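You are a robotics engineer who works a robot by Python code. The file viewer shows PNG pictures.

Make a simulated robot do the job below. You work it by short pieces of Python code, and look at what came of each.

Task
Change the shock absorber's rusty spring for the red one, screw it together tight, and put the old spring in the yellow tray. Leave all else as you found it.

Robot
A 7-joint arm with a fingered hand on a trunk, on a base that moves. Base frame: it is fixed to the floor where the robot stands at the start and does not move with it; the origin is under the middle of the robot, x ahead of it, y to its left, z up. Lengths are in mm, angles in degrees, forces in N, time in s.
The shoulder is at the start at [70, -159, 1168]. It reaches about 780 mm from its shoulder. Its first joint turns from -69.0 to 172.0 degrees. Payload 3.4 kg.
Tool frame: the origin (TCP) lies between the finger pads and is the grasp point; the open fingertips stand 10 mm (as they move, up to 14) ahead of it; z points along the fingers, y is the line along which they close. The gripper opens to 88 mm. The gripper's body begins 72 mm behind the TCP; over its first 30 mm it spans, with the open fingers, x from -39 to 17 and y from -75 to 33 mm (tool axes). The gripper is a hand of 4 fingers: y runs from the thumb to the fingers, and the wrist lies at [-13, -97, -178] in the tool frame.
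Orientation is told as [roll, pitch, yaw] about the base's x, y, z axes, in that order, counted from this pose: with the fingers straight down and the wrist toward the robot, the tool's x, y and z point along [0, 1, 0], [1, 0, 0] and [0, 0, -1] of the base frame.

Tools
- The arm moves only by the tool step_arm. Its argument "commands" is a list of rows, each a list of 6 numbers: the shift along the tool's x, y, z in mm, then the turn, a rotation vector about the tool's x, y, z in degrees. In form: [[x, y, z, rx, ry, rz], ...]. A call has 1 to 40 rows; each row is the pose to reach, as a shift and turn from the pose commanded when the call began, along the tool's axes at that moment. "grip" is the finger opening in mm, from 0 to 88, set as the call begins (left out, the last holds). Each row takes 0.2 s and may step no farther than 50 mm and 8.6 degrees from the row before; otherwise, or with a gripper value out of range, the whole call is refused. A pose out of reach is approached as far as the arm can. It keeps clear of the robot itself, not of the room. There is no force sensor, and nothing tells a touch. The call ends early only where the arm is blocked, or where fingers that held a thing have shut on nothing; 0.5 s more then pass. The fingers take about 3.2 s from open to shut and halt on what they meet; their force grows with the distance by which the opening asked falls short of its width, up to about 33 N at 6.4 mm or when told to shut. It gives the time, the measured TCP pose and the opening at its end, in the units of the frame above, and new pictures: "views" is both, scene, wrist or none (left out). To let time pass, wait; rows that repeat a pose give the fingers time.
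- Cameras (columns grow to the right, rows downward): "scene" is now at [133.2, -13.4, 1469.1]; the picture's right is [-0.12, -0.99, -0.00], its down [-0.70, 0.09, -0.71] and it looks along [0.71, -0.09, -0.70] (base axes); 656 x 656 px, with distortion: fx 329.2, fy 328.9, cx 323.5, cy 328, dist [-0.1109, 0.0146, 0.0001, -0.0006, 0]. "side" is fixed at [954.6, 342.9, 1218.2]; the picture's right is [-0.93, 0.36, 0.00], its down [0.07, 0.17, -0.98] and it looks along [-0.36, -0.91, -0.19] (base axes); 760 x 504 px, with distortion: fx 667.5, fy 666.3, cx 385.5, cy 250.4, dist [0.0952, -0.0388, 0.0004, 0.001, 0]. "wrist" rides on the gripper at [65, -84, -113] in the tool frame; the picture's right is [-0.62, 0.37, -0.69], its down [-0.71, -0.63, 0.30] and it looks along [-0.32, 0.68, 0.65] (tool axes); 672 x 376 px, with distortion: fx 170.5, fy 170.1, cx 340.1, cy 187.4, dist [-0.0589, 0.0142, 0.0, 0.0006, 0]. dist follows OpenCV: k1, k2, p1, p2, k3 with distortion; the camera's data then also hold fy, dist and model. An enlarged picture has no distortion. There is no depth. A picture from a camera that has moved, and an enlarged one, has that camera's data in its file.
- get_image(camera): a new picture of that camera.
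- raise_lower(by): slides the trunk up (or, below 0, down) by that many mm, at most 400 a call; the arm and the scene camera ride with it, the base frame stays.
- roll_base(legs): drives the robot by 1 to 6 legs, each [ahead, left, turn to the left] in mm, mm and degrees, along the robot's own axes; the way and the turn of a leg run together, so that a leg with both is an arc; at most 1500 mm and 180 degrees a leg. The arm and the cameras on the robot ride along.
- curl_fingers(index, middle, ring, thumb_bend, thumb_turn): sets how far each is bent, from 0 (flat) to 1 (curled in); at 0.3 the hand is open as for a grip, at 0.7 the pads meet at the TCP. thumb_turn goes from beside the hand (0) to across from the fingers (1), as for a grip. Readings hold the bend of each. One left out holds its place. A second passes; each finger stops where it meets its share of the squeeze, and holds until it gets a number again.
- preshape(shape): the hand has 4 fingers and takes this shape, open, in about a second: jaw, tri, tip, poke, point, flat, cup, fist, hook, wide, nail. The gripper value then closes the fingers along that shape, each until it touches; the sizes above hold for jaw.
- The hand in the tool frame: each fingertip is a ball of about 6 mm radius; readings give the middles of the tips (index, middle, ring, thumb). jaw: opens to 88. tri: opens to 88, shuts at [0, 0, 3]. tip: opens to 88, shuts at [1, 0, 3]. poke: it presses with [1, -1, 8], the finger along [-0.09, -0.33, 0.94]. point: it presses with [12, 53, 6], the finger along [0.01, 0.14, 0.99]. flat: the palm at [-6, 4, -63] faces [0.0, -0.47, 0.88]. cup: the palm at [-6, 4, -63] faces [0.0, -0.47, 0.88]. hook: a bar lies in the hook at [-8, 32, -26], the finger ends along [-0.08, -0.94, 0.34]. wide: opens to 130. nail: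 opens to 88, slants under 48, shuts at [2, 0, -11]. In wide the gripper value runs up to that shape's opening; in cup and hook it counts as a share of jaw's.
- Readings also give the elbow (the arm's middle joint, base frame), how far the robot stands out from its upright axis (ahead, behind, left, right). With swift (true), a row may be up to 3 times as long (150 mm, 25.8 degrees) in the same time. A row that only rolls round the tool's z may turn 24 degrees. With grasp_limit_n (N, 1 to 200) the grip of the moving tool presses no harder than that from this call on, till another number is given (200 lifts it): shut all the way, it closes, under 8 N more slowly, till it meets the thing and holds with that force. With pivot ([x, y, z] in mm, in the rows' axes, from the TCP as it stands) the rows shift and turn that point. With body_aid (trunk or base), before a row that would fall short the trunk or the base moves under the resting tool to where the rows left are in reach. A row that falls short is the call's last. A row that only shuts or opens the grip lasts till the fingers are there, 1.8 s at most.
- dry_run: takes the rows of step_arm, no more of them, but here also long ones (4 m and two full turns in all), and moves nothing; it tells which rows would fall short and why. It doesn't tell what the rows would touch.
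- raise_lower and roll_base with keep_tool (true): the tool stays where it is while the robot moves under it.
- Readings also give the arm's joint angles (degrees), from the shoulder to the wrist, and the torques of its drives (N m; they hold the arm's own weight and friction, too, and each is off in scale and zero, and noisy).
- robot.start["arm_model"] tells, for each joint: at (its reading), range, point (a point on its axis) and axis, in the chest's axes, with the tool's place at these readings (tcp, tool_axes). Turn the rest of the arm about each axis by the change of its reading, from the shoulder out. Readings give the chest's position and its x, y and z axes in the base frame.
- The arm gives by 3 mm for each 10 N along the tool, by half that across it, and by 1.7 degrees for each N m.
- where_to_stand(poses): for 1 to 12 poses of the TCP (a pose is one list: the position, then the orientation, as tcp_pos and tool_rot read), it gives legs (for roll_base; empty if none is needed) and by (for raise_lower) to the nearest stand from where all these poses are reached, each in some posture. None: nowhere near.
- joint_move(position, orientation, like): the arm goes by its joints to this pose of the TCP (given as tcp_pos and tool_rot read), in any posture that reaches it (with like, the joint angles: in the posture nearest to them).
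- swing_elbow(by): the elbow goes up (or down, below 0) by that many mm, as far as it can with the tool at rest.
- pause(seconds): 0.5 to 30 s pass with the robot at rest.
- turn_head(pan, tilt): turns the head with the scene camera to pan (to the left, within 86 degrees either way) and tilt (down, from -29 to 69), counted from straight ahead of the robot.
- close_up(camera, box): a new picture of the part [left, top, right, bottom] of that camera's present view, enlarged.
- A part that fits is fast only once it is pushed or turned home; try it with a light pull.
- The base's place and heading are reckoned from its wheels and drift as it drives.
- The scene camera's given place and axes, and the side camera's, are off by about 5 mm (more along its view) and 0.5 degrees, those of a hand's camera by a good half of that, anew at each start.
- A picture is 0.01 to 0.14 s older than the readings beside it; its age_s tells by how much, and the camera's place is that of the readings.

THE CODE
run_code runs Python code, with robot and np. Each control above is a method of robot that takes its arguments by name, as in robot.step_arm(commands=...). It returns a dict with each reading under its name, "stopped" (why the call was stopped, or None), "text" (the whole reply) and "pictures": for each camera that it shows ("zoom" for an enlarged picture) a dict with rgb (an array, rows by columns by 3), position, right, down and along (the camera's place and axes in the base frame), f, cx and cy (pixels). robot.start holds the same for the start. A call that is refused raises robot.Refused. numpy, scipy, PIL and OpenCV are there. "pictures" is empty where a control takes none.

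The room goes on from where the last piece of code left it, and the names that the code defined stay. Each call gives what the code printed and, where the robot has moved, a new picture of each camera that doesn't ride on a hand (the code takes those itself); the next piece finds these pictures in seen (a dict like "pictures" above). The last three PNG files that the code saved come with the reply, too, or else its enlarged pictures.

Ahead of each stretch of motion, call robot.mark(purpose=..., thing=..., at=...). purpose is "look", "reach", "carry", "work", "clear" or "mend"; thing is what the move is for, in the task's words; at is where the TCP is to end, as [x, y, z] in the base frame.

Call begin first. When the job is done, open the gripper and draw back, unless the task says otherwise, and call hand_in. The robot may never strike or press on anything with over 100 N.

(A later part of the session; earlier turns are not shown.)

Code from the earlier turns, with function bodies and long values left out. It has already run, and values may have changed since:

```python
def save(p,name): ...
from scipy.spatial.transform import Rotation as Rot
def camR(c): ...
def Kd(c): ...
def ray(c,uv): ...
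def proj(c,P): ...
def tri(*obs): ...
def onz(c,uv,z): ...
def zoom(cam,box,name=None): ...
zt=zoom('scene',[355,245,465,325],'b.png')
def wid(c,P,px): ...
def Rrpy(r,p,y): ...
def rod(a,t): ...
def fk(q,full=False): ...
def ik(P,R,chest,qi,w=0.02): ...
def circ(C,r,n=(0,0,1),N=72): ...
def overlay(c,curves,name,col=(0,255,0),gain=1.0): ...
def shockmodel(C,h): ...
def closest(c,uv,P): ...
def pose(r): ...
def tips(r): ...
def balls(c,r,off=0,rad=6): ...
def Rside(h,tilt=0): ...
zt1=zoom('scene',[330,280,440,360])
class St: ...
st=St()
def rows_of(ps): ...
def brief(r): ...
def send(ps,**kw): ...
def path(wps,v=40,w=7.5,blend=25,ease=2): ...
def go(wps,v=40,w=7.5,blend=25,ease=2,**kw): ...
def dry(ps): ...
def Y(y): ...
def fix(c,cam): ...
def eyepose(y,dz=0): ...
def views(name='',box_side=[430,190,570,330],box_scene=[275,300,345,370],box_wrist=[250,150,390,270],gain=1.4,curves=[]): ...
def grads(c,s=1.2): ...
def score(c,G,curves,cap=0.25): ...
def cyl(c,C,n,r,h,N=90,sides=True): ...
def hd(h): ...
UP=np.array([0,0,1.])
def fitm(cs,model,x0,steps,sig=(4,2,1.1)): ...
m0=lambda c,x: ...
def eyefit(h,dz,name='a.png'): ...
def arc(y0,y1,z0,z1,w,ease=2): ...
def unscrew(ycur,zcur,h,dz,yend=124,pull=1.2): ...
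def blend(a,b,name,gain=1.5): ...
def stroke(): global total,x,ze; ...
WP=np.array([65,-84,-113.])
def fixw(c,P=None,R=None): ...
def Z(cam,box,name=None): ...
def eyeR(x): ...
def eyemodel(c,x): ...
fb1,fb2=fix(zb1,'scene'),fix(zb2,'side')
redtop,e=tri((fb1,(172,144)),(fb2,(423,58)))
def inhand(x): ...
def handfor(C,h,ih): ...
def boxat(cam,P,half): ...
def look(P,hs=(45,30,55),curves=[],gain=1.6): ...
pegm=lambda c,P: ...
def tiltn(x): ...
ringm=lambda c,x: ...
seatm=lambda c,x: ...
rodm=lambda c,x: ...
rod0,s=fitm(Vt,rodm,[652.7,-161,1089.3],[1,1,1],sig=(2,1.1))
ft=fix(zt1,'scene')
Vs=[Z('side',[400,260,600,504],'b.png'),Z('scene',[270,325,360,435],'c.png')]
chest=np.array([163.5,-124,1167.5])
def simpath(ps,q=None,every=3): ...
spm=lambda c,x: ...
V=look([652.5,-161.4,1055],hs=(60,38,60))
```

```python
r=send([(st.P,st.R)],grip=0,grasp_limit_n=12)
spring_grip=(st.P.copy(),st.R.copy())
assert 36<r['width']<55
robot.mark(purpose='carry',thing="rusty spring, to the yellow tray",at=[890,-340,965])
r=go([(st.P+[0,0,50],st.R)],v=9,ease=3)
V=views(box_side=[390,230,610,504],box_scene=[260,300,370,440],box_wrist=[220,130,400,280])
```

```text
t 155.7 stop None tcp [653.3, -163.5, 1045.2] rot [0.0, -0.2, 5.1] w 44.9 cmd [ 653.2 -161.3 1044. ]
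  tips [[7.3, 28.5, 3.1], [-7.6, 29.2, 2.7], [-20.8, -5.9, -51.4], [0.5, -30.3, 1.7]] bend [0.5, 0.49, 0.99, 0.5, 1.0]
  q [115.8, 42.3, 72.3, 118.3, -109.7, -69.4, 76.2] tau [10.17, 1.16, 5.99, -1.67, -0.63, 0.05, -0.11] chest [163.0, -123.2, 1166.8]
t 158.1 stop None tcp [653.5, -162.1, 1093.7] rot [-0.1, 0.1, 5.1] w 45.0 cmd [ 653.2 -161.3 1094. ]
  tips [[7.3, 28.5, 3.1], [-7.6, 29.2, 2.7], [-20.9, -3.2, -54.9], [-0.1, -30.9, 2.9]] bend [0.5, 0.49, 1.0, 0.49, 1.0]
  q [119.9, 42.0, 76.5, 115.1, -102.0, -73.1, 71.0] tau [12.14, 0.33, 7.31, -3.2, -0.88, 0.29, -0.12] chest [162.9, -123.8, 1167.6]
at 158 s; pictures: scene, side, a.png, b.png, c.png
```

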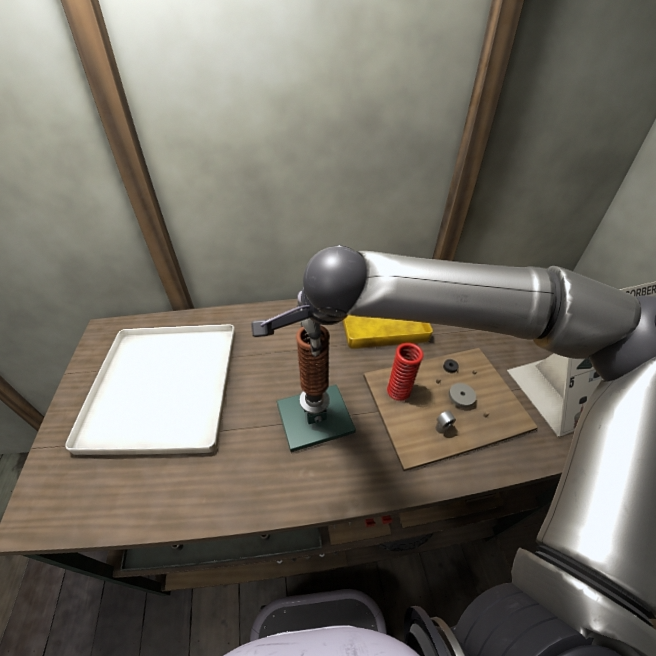

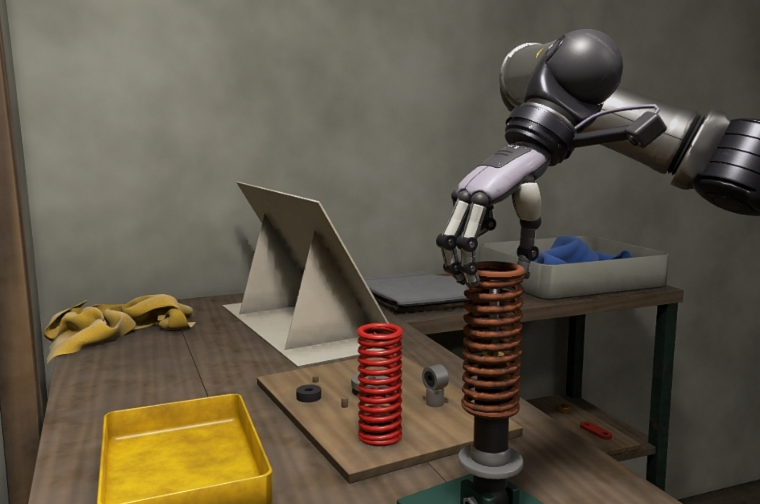

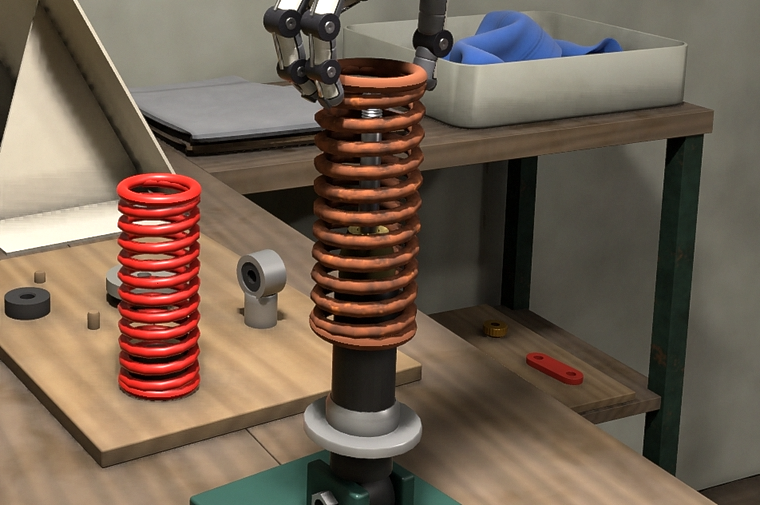

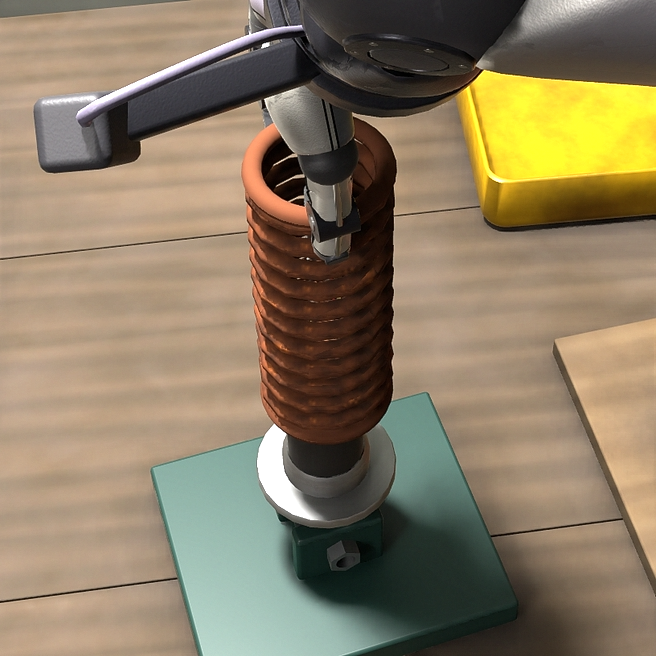

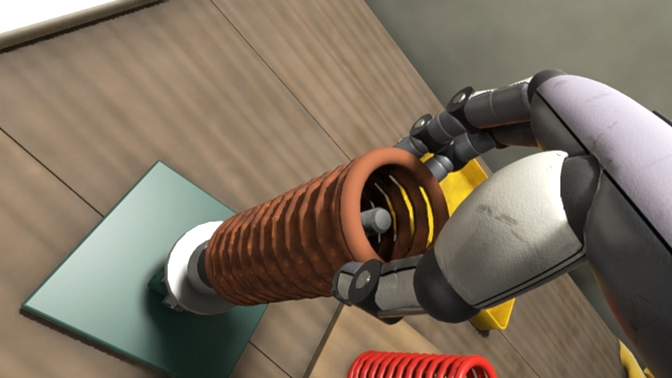

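```python
ps=path([([653.2,-161.3,1256],Y(5)),([800,-265,1190],Y(-2)),([888,-340,1060],Y(-8)),([892,-342,982],Y(-8))],v=26,blend=26,ease=3);print(len(ps));dry(ps)
r=send(ps)
V=views(box_side=[60,290,300,504],box_scene=[335,250,445,360],box_wrist=[220,130,400,280])
```

```text
27
every row is in reach
fingertips at the last pose, as now bent (base frame): [[921.0, -340.0, 979.0], [920.0, -355.0, 979.0], [885.0, -363.0, 1037.0], [861.0, -339.0, 979.0]]
t 165.0 stop None tcp [891.9, -343.3, 981.6] rot [0.0, 0.0, -7.9] w 44.6 cmd [ 892. -342.  982.]
  tips [[7.3, 28.5, 3.1], [-7.6, 29.2, 2.7], [-20.9, -3.2, -54.9], [-0.7, -30.4, 2.1]] bend [0.5, 0.49, 1.0, 0.5, 1.0]
  q [93.8, 23.5, 75.6, 35.1, -92.0, -50.8, 24.3] tau [17.56, 0.8, 4.79, -2.01, -0.27, 0.81, -0.16] chest [165.6, -123.9, 1169.0]
at 165 s; pictures: scene, side, a.png, b.png, c.png
```

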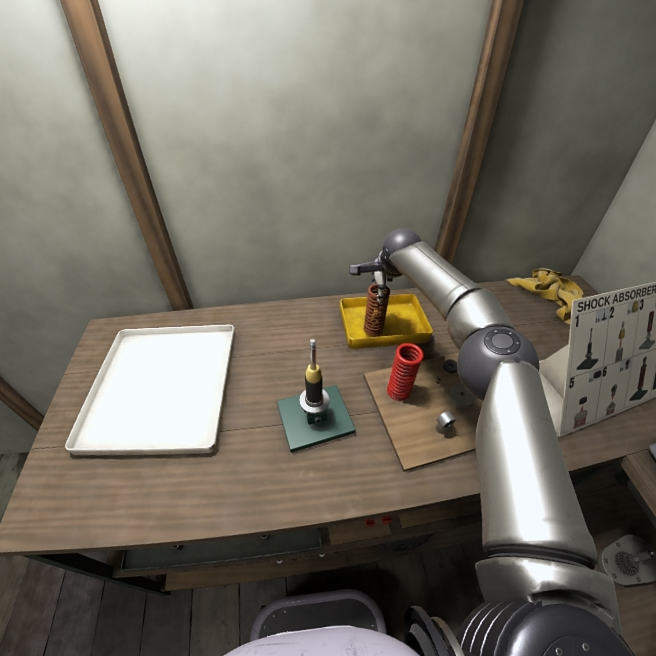

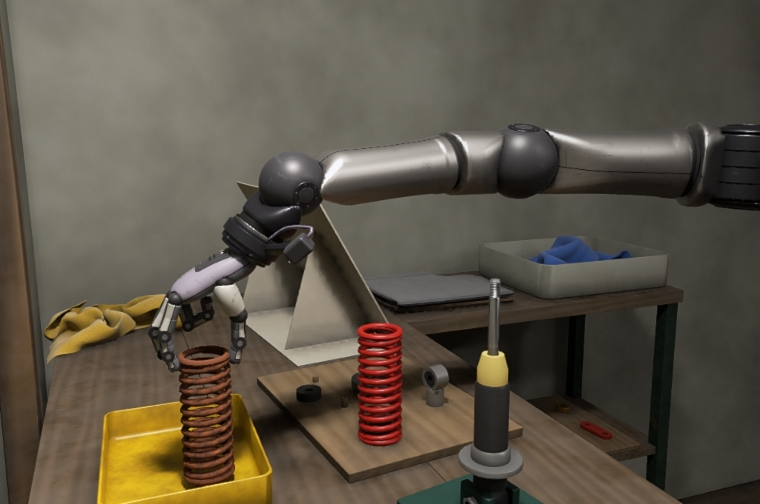

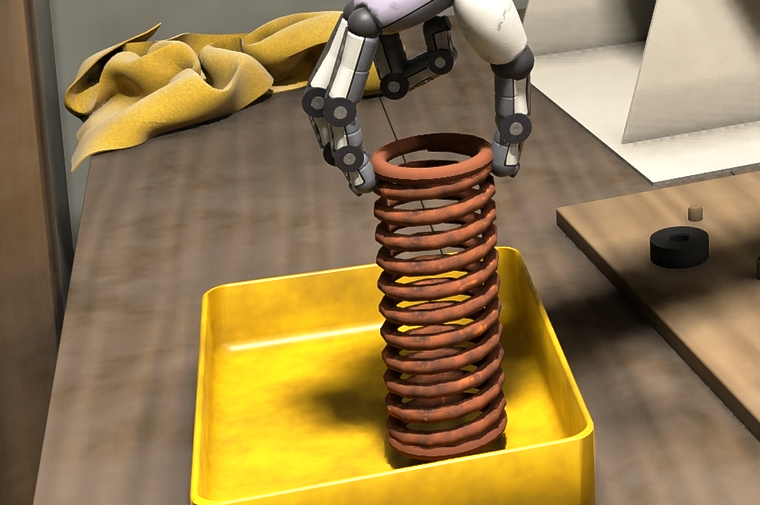

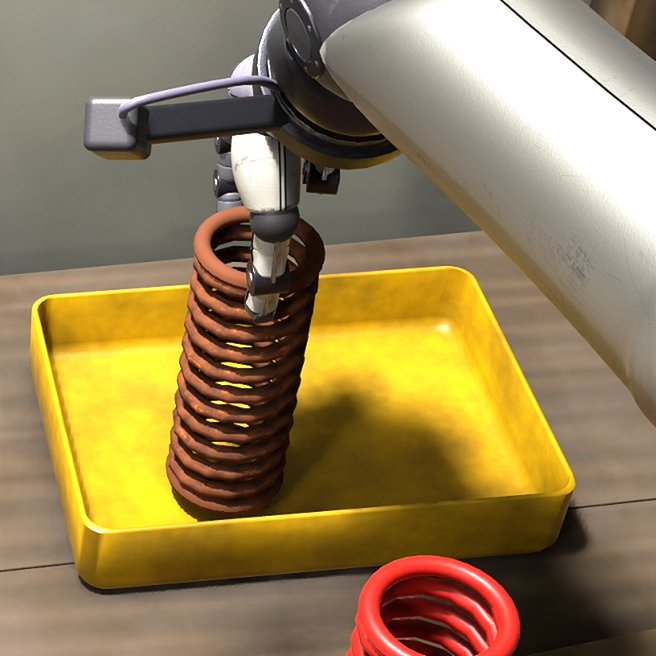

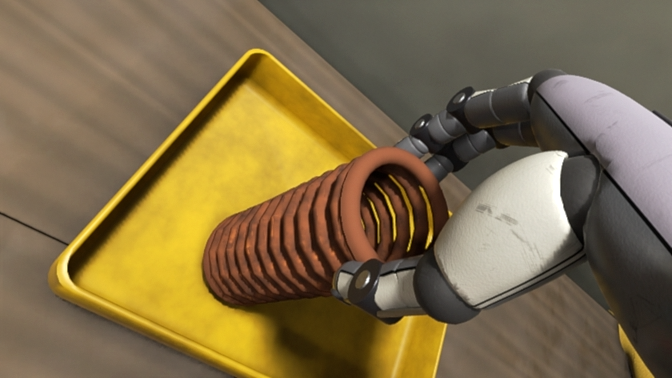

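```python
t,e=tri((V[0],(433,154)),(V[1],(260,248)));b,e2=tri((V[0],(447,430)),(V[1],(225,468)));print(t,e,b,e2)
print('table z',tri((fix(zt,'scene'),(231,566)),(fb2,(336,487))), 'floor corner',tri((V[0],(228,346)),(V[1],(443,324))))
print('red top/bottom',redtop,redtop[2]-859)
gap=t[2]-131.5-849.5;print(gap)
assert 5<gap<22
r=go([(st.P-[0,0,gap+1.0],st.R)],v=4,ease=1)
Vp=V
V=views(box_side=[60,290,300,504],box_scene=[335,250,445,360],box_wrist=[220,130,400,280])
```

```text
[ 887.12 -340.48  990.61] [0.3, 0.3] [ 888.45 -339.65  862.24] [1.45, 1.45]
table z (array([ 748.79, -286.97,  845.38]), [0.9, 0.9]) floor corner (array([ 979.6 , -471.56,  857.91]), [0.13, 0.13])
red top/bottom [ 688.92 -351.64  990.33] 131.33317109243796
9.60575287876975
t 166.2 stop None tcp [890.1, -342.1, 973.2] rot [0.0, -0.1, -7.9] w 44.6 cmd [ 892.  -342.   971.4]
  tips [[7.3, 28.5, 3.1], [-7.6, 29.2, 2.7], [-20.9, -3.2, -54.9], [-0.4, -29.8, 1.3]] bend [0.5, 0.49, 1.0, 0.5, 1.0]
  q [93.0, 23.7, 75.0, 35.6, -92.1, -49.6, 25.1] tau [15.45, 1.63, 3.53, -2.29, -0.28, 0.45, -0.16] chest [163.3, -124.0, 1169.3]
at 166 s; pictures: scene, side, a.png, b.png, c.png
```

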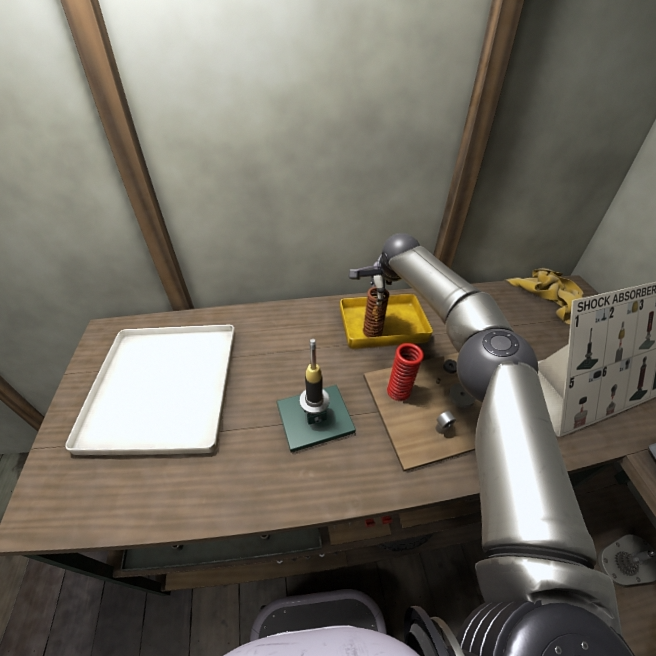

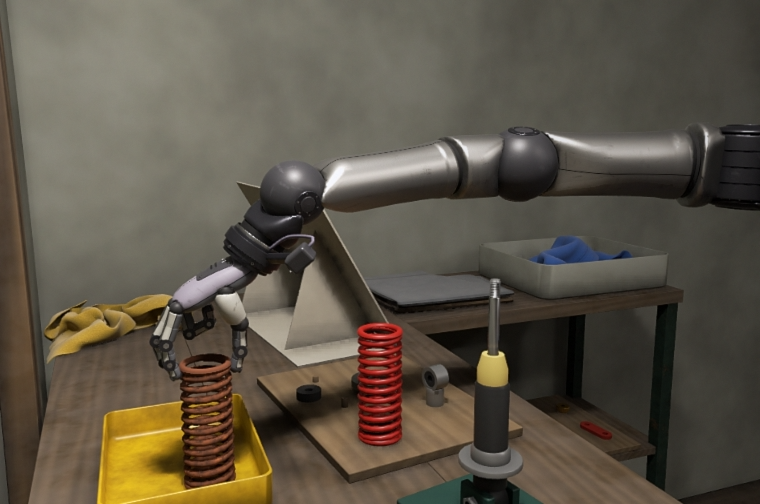

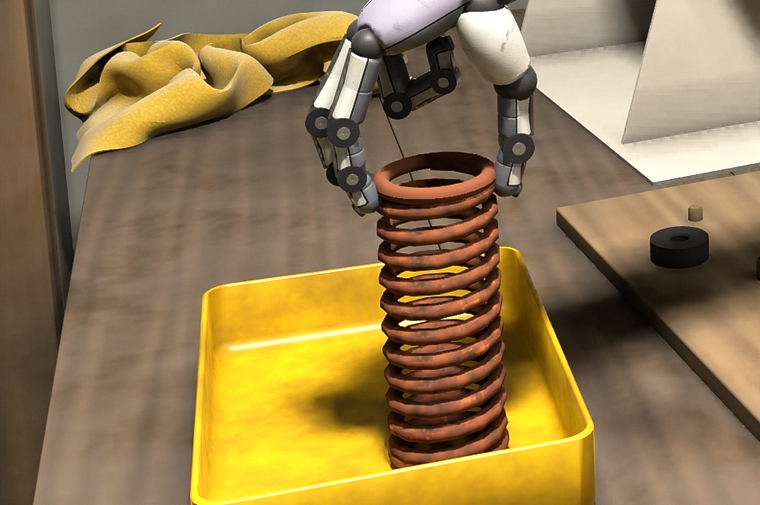

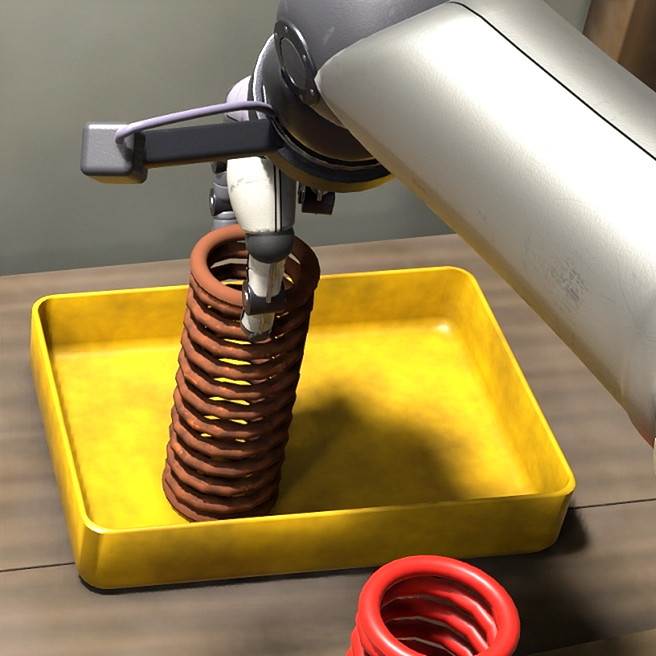

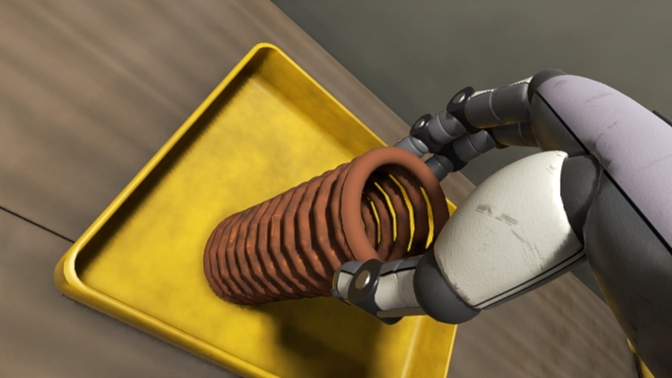

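```python
robot.mark(purpose='clear',thing="rusty spring",at=[892,-342,1020])
r=send([(st.P,st.R)],grip=70)
robot.mark(purpose='reach',thing="red spring",at=[691,-354,979])
r=go([([891,-342,1035],Y(-8)),([690.9,-354,1035],Y(5)),([690.9,-354,978.5],Y(5))],v=28,blend=26,ease=3)
V=look([689,-352,992],hs=(50,34,60))
zw=V[2];overlay(zw,[circ(st.P+[-0.8,0,8.6],25.8)],'c.png')
for c,n in zip(V[:2],'ab'): overlay(c,[circ(redtop,25.8)],n+'.png',gain=1.5)
```

```text
t 167.6 stop None tcp [890.7, -343.7, 971.8] rot [0.0, 0.0, -7.9] w 70.4 cmd [ 892.  -342.   971.4]
  tips [[8.3, 39.6, 2.2], [-7.4, 41.1, 2.4], [-21.0, -6.7, -46.9], [-0.2, -42.3, 3.2]] bend [0.38, 0.38, 0.96, 0.38, 0.98]
  q [92.7, 23.3, 75.1, 34.7, -91.8, -49.5, 24.5] tau [15.15, 1.71, 3.64, -1.81, -0.21, 0.35, -0.15] chest [163.1, -124.1, 1169.2]
t 171.8 stop None tcp [690.9, -353.8, 979.7] rot [-0.3, -0.1, 5.1] w 70.4 cmd [ 690.9 -354.   978.5]
  tips [[8.2, 41.6, 3.4], [-7.4, 41.1, 2.4], [-21.4, -5.5, -47.7], [-0.2, -42.3, 3.2]] bend [0.38, 0.38, 0.95, 0.38, 0.98]
  q [107.1, 69.8, 68.2, 110.5, -111.7, -53.5, 43.9] tau [8.24, -1.2, 6.07, -0.92, -0.33, 0.38, -0.12] chest [163.5, -125.4, 1167.7]
at 172 s; pictures: scene, side, c.png, a.png, b.png
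```

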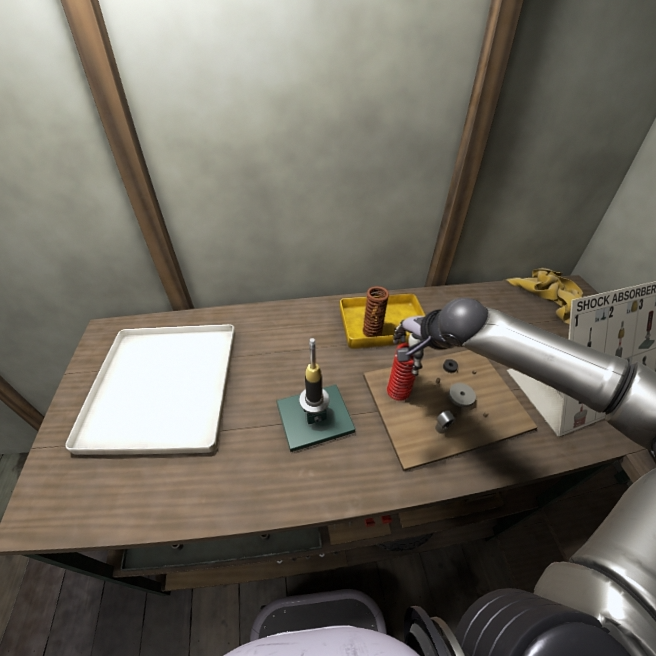

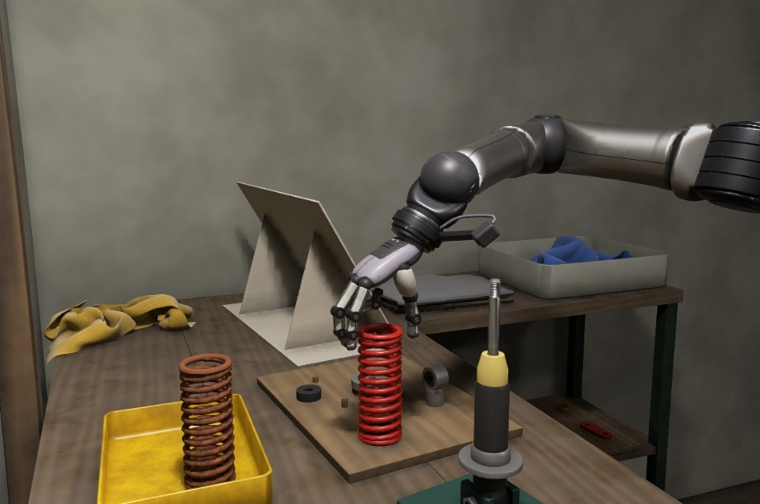

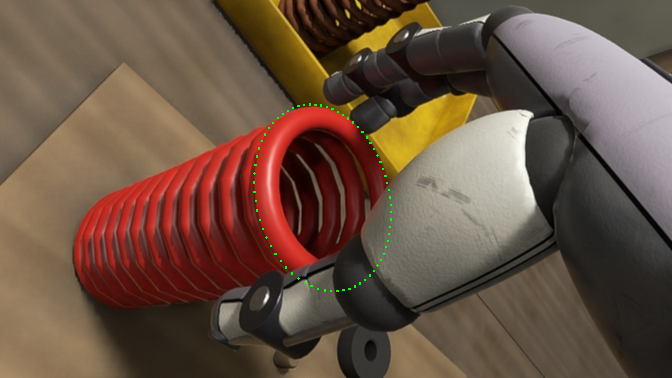

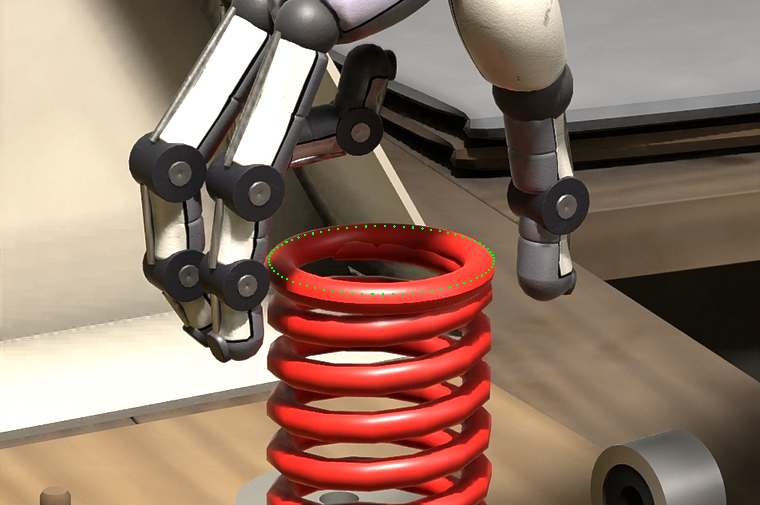

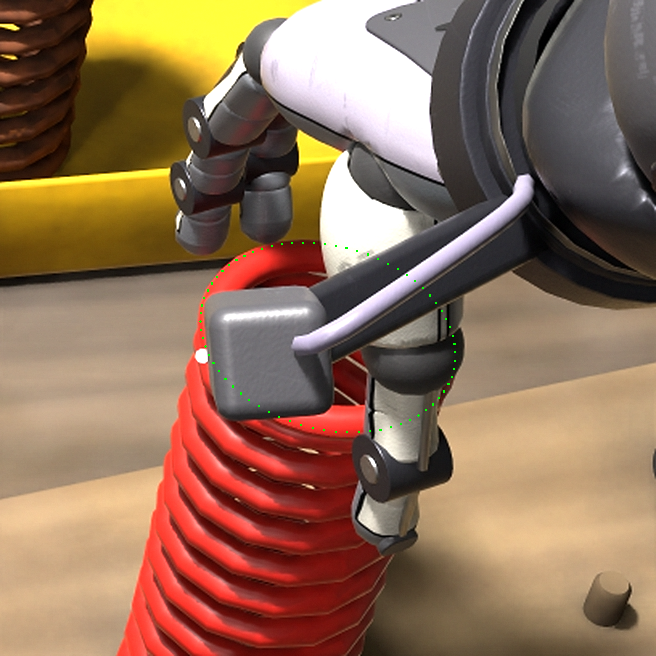

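```python
Vd=[Z('side',[400,260,600,504]),Z('scene',[270,325,360,435])]
r=send([(st.P,st.R)],grip=0,grasp_limit_n=12)
assert 36<r['width']<55
robot.mark(purpose='carry',thing="red spring, onto the shock absorber",at=[653,-161,1044])
r=go([([690.9,-354,1130],Y(5)),([675,-270,1238],Y(5)),([653.2,-161.3,1228],Y(5))],v=24,blend=45,ease=4)
V=views(box_side=[380,110,620,330],box_scene=[255,240,375,380],box_wrist=[220,130,400,280])
```

```text
t 173.9 stop None tcp [691.1, -353.7, 979.3] rot [-0.3, 0.0, 5.1] w 44.9 cmd [ 690.9 -354.   978.5]
  tips [[7.1, 27.0, 3.4], [-8.1, 28.2, 3.0], [-20.9, -5.0, -52.0], [0.4, -31.1, 3.0]] bend [0.51, 0.49, 0.99, 0.49, 1.0]
  q [107.1, 69.8, 68.2, 110.4, -111.7, -53.5, 43.9] tau [8.77, -0.98, 6.25, -0.87, -0.44, 0.22, -0.16] chest [163.6, -125.3, 1167.7]
t 179.4 stop None tcp [652.8, -162.7, 1226.4] rot [-0.1, 0.2, 5.2] w 44.0 cmd [ 653.2 -161.3 1228. ]
  tips [[7.1, 27.0, 3.4], [-8.1, 28.2, 3.0], [-21.3, -4.1, -55.1], [0.3, -30.8, 1.4]] bend [0.51, 0.49, 1.0, 0.51, 1.0]
  q [131.1, 36.9, 84.1, 99.4, -85.7, -83.6, 57.9] tau [11.95, 1.36, 6.66, -3.27, -0.8, 0.43, -0.08] chest [163.5, -123.9, 1167.5]
at 179 s; pictures: scene, side, a.png, b.png, c.png
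```

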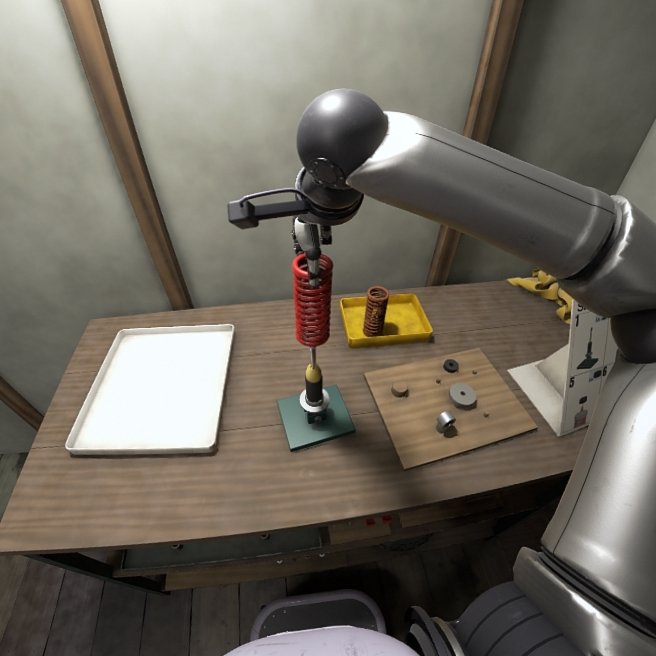

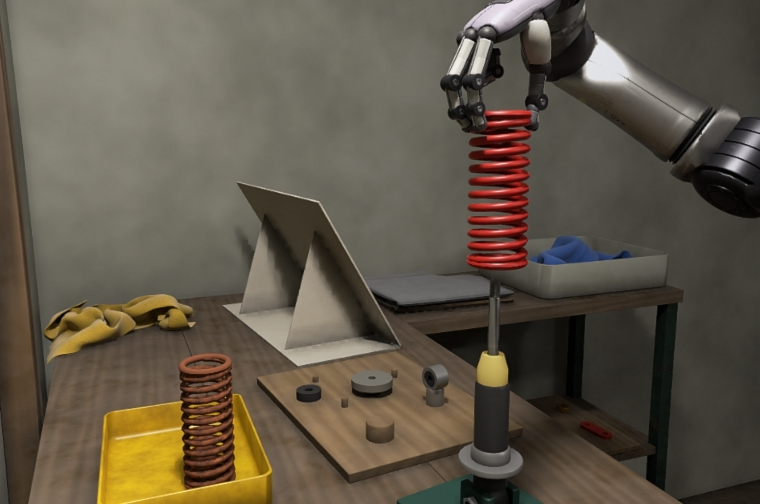

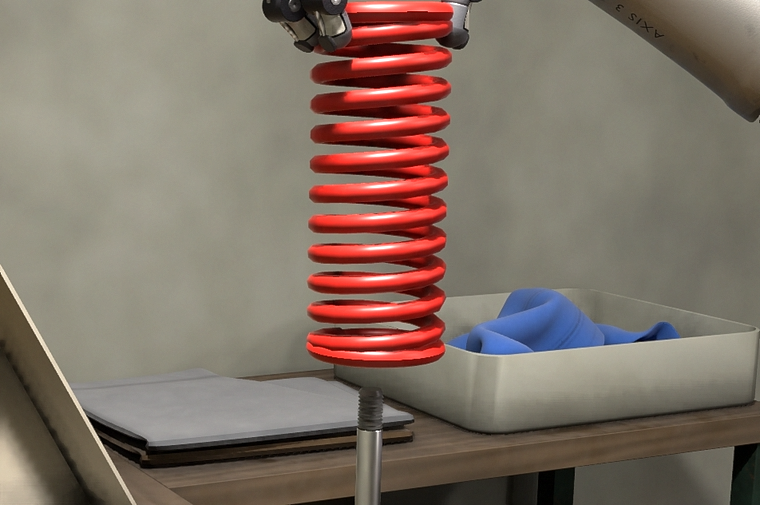

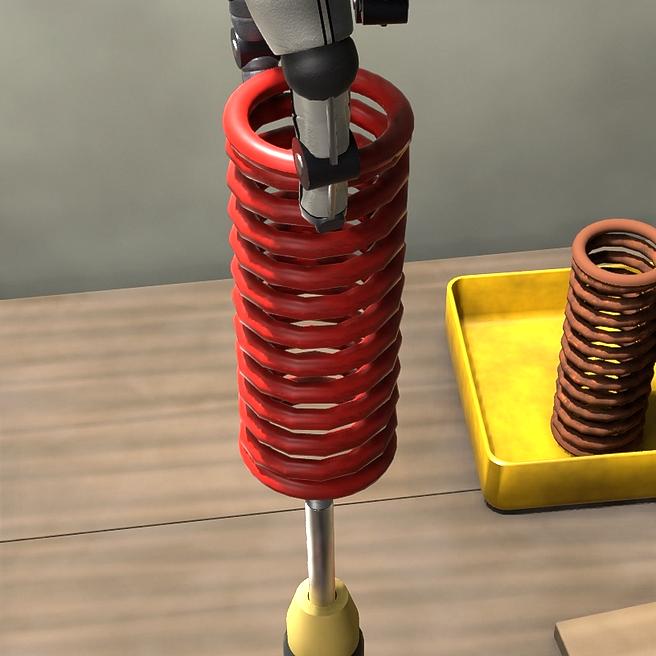

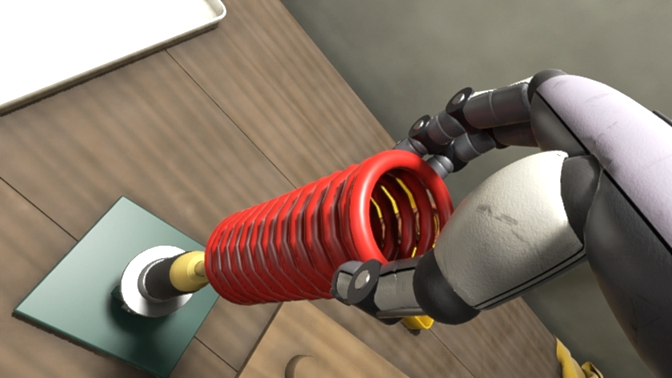

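```python
b,e=tri((V[0],(375.5,351)),(V[1],(318,446)));t,e2=tri((V[0],(383,8)),(V[1],(318,119)));print(b,e,t,e2)
lowm=lambda c,x:cyl(c,x[:3],UP,x[3],5,N=120)
xl,s=fitm(Vd,lowm,[652.5,-161.4,919,29],[1,1,1,.5],sig=(6,4,2,1.1));print(xl,s)
for c,n in zip(Vd,'ab'): overlay(c,lowm(c,xl)+rodm(c,rod0)+[circ([652.5,-161.4,995],15)],n+'.png',gain=1.5)
```

```text
[ 650.59 -161.56 1103.69] [0.13, 0.13] [ 649.83 -164.7  1233.52] [0.6, 0.6]
[ 653.69 -160.51  917.99   29.04] 0.8107769923489054
at 179 s; pictures: a.png, b.png
```

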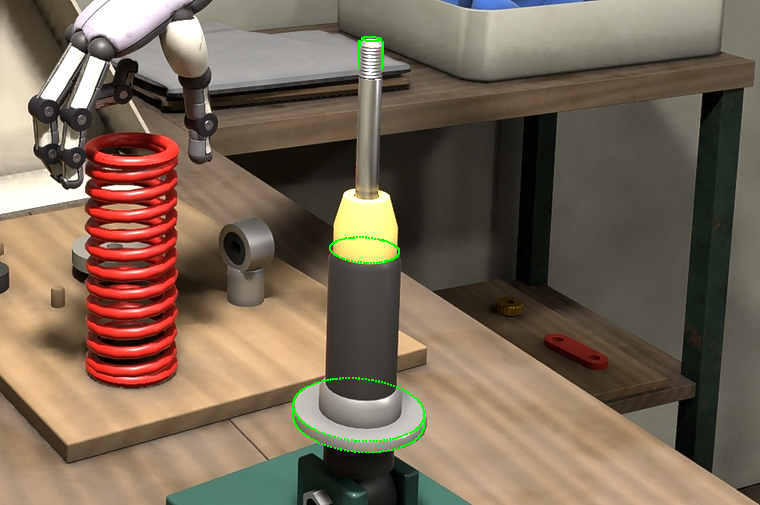

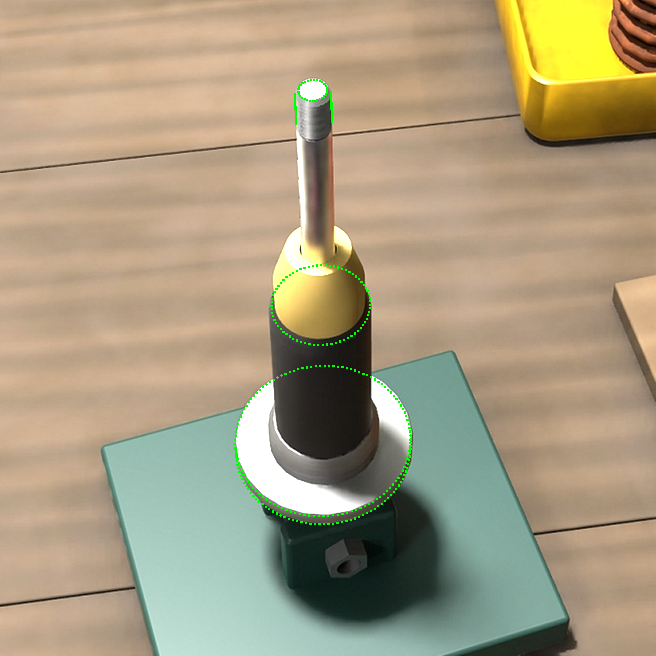

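```python
Rs=Rot.from_euler('x',-0.8,degrees=True).as_matrix()@Y(5)
r=go([([654.8,-159.6,1205],Rs),([654.8,-159.6,1066],Rs)],v=16,blend=8,ease=3)
V=views(box_side=[410,270,580,504],box_scene=[270,320,360,435],box_wrist=[220,130,400,280])
```

```text
t 182.6 stop None tcp [654.0, -159.0, 1066.4] rot [-0.9, 0.0, 5.2] w 44.0 cmd [ 654.8 -159.6 1066. ]
  tips [[7.1, 27.0, 3.4], [-8.1, 28.2, 3.0], [-21.3, -4.1, -55.1], [0.3, -30.8, 1.4]] bend [0.51, 0.49, 1.0, 0.51, 1.0]
  q [118.2, 41.2, 73.7, 116.5, -106.0, -71.2, 73.9] tau [11.56, 1.27, 7.08, -2.14, -1.0, 0.36, -0.07] chest [163.7, -123.9, 1167.3]
at 183 s; pictures: scene, side, a.png, b.png, c.png
```

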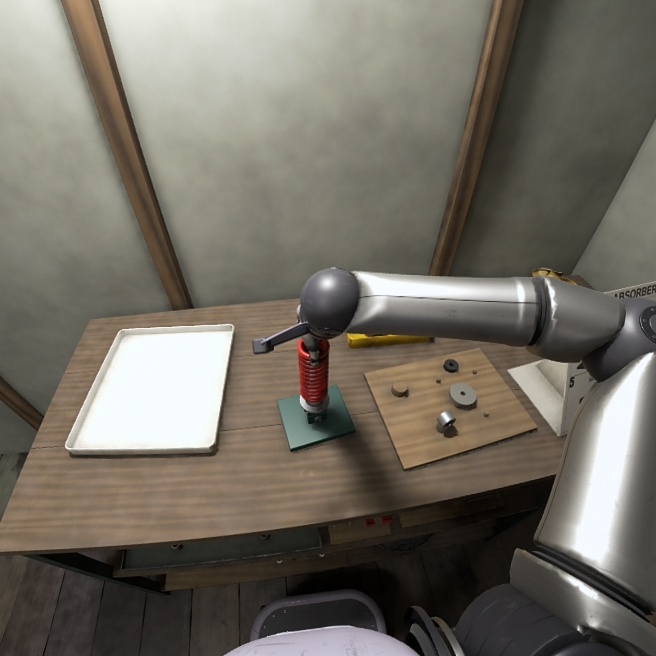

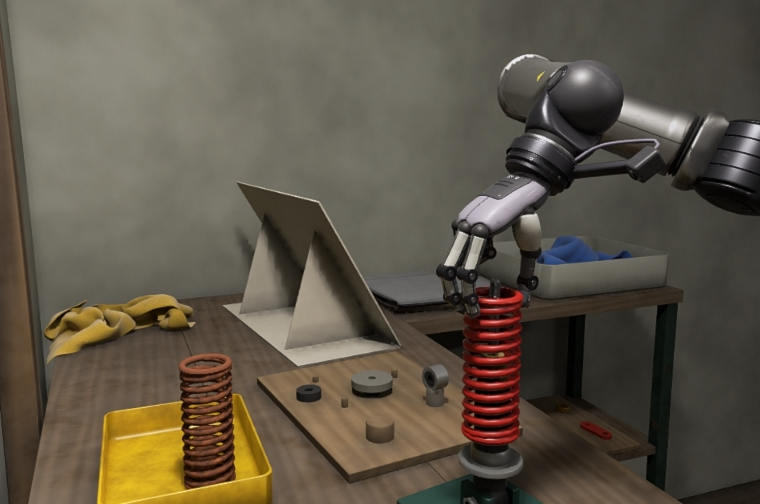

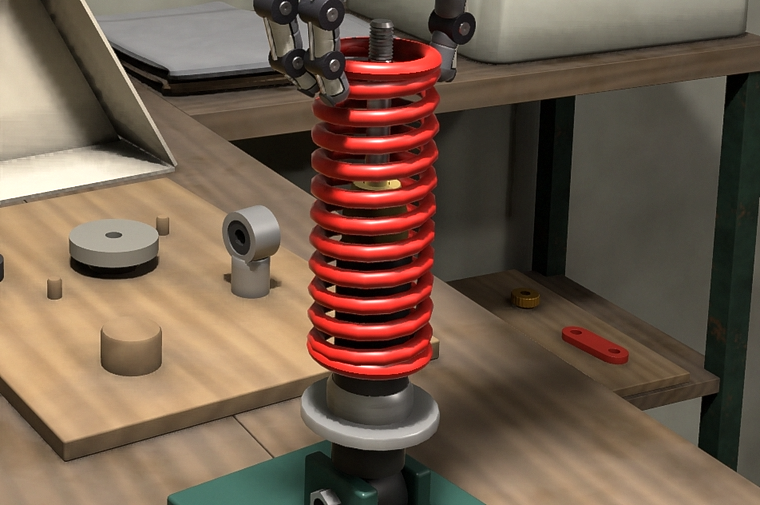

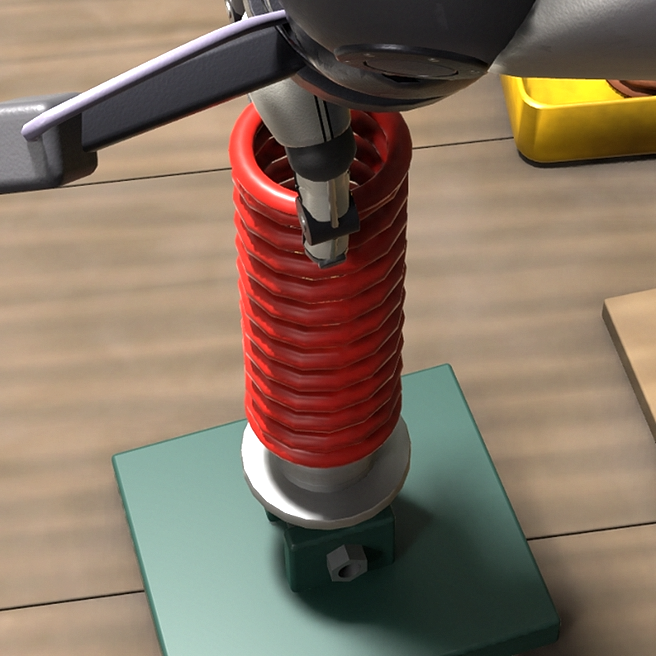

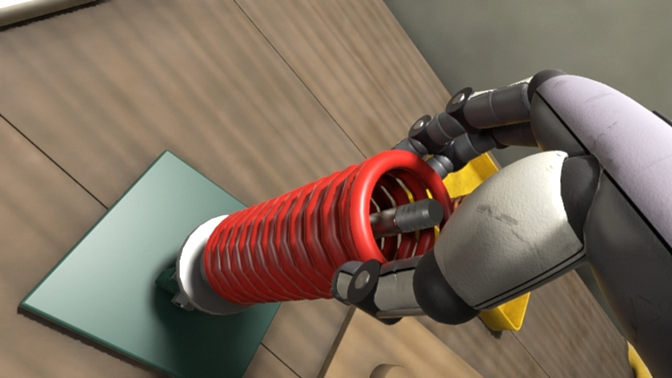

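```python
def axis(z): return np.array([653.69,-160.51,918])+(z-918)/172*np.array([652.44-653.69,-161.34+160.51,172])
t,e2=tri((V[0],(377,58)),(V[1],(321,150)));b,e=tri((V[0],(369.5,346)),(V[1],(324,412)));print(t,e2,t-axis(t[2]),b,e,b-axis(b[2]))
d=np.clip(-(t-axis(t[2])),-1,1)*0.7
r=go([(st.P+d+[0,0,-6],Rs),(st.P+d+[0,0,-23.5],Rs)],v=4,blend=2,ease=1)
V=views(box_side=[400,260,600,504],box_scene=[270,325,360,435],box_wrist=[220,130,400,280],curves=[circ([652.44,-161.33,1052.63],25.8)])
```

```text
[ 653.38 -162.55 1073.42] [0.15, 0.15] [ 0.82 -1.29  0.  ] [ 652.11 -161.35  945.87] [1.2, 1.2] [-1.38 -0.71  0.  ]
t 184.4 stop None tcp [654.2, -159.2, 1043.9] rot [-0.9, 0.0, 5.2] w 44.0 cmd [ 654.2 -158.9 1042.5]
  tips [[7.1, 27.0, 3.4], [-8.1, 28.2, 3.0], [-21.3, -4.1, -55.1], [0.3, -30.8, 1.4]] bend [0.51, 0.49, 1.0, 0.51, 1.0]
  q [116.4, 41.0, 71.5, 117.7, -109.4, -69.5, 76.5] tau [11.36, 0.55, 7.06, -2.21, -0.96, 0.21, -0.04] chest [163.7, -123.9, 1167.3]
at 184 s; pictures: scene, side, a.png, b.png, c.png
```

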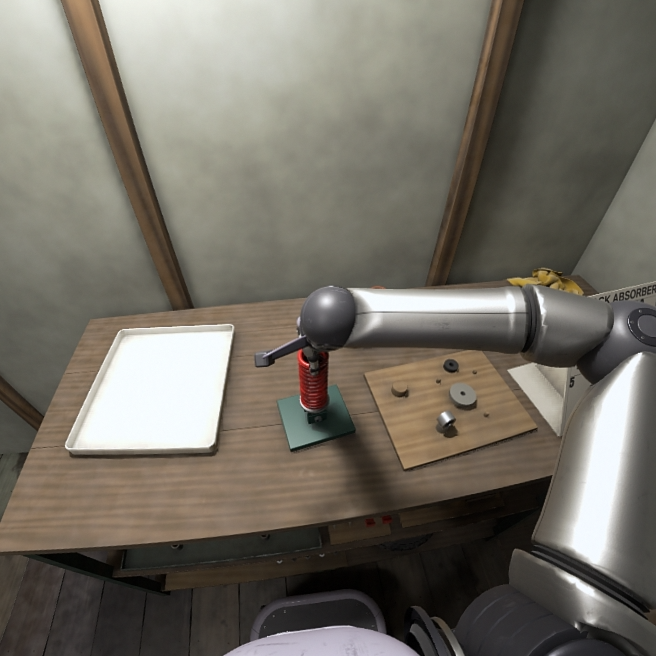

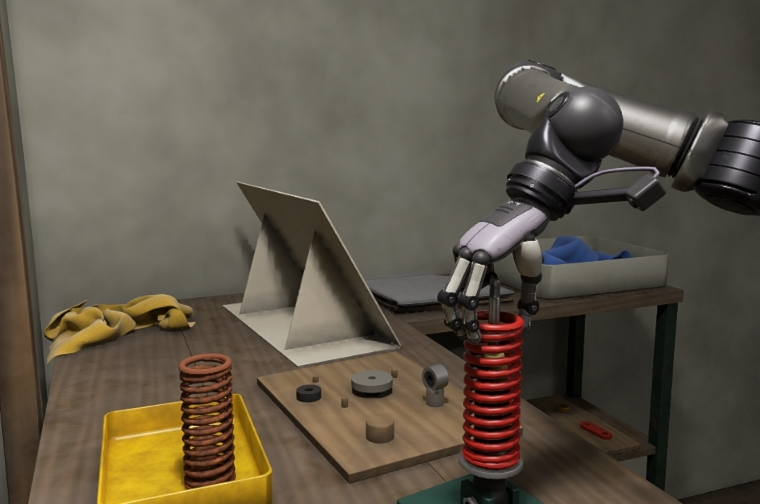

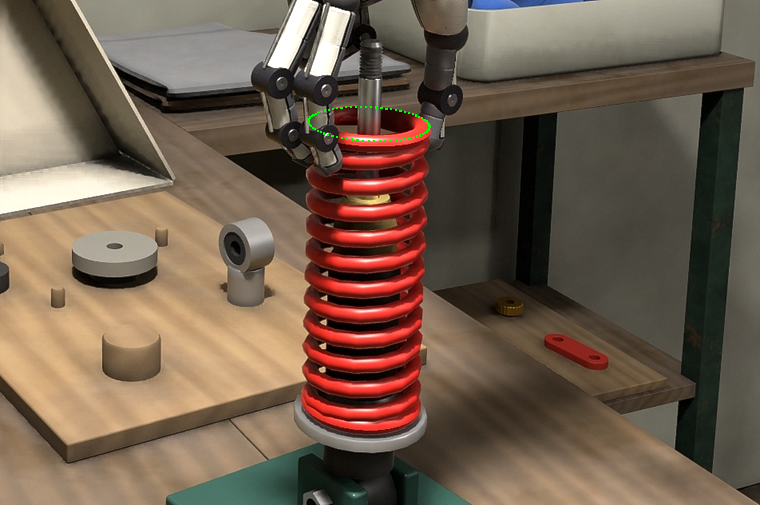

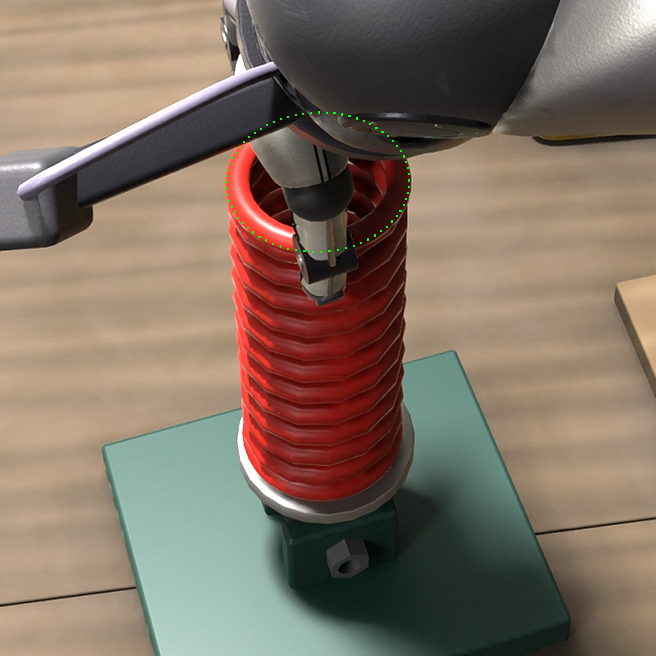

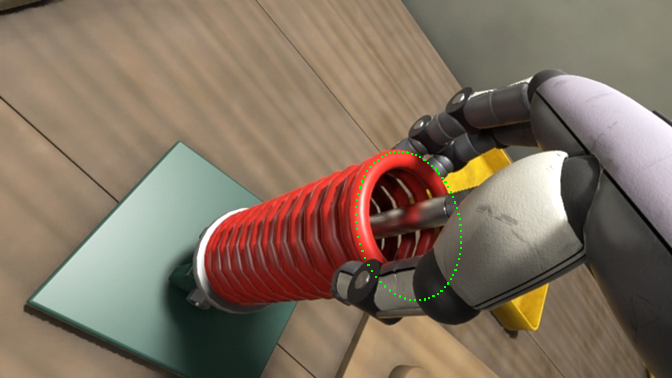

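```python
Vb=[Z('side',boxat('side',[651,-483,874],45)),Z('scene',boxat('scene',[651,-483,874],28))]
xs,s=fitm(Vb,seatm,[651.4,-483.1,874.2],[1,1,1]);print('seat on board',xs,s)
r=go([(st.P-[0,0,2.0],st.R)],v=2,ease=0)
robot.mark(purpose='clear',thing="red spring",at=[654,-159,1115])
r=send([(st.P,st.R)],grip=72)
G=np.array([653,-490,870.2])+np.r_[xs[:2]-[651.36,-483.1],0];print(G)
robot.mark(purpose='reach',thing="grey spring seat",at=[float(v) for v in G.round()])
r=go([([654,-159,1128],Y(5)),([653,-420,1110],Y(9)),([G[0],G[1],990],Y(10)),(G,Y(10))],v=36,blend=28,ease=3)
V=look([650,-485,885],hs=(55,32,60))
```

```text
seat on board [ 651.46 -483.01  874.22] 0.8863481090823582
t 184.7 stop None tcp [654.3, -159.0, 1043.7] rot [-0.9, -0.1, 5.2] w 44.0 cmd [ 654.2 -158.9 1040.5]
  tips [[7.1, 27.0, 3.4], [-8.1, 28.2, 3.0], [-21.3, -4.1, -55.1], [0.3, -30.8, 1.4]] bend [0.51, 0.49, 1.0, 0.51, 1.0]
  q [116.4, 40.9, 71.4, 117.7, -109.5, -69.4, 76.6] tau [11.23, 0.4, 6.61, -2.64, -0.92, 0.19, -0.07] chest [163.5, -123.9, 1167.3]
t 186.0 stop None tcp [654.0, -158.6, 1040.7] rot [-0.9, 0.0, 5.2] w 72.6 cmd [ 654.2 -158.9 1040.5]
  tips [[7.9, 42.1, 2.7], [-7.5, 41.5, 3.5], [-21.5, -6.1, -48.1], [0.0, -43.0, 2.8]] bend [0.37, 0.38, 0.96, 0.37, 0.98]
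  q [116.2, 40.8, 71.2, 117.7, -109.8, -69.3, 76.7] tau [9.89, 0.79, 5.65, -2.24, -0.51, 0.07, -0.11] chest [163.0, -123.9, 1167.3]
[ 653.1  -489.91  870.2 ]
t 191.2 stop None tcp [653.3, -492.1, 871.3] rot [-0.3, 0.2, 10.0] w 72.6 cmd [ 653.1 -489.9  870.2]
  tips [[7.9, 42.1, 2.7], [-7.5, 41.5, 3.5], [-21.3, -5.5, -46.8], [0.0, -43.0, 2.8]] bend [0.37, 0.37, 0.95, 0.37, 0.98]
  q [103.2, 82.9, 53.9, 97.2, -96.7, -30.4, 7.8] tau [6.17, -1.1, 5.76, -0.8, -0.04, 0.43, -0.17] chest [163.0, -123.9, 1169.6]
at 191 s; pictures: scene, side, a.png, b.png, c.png
```

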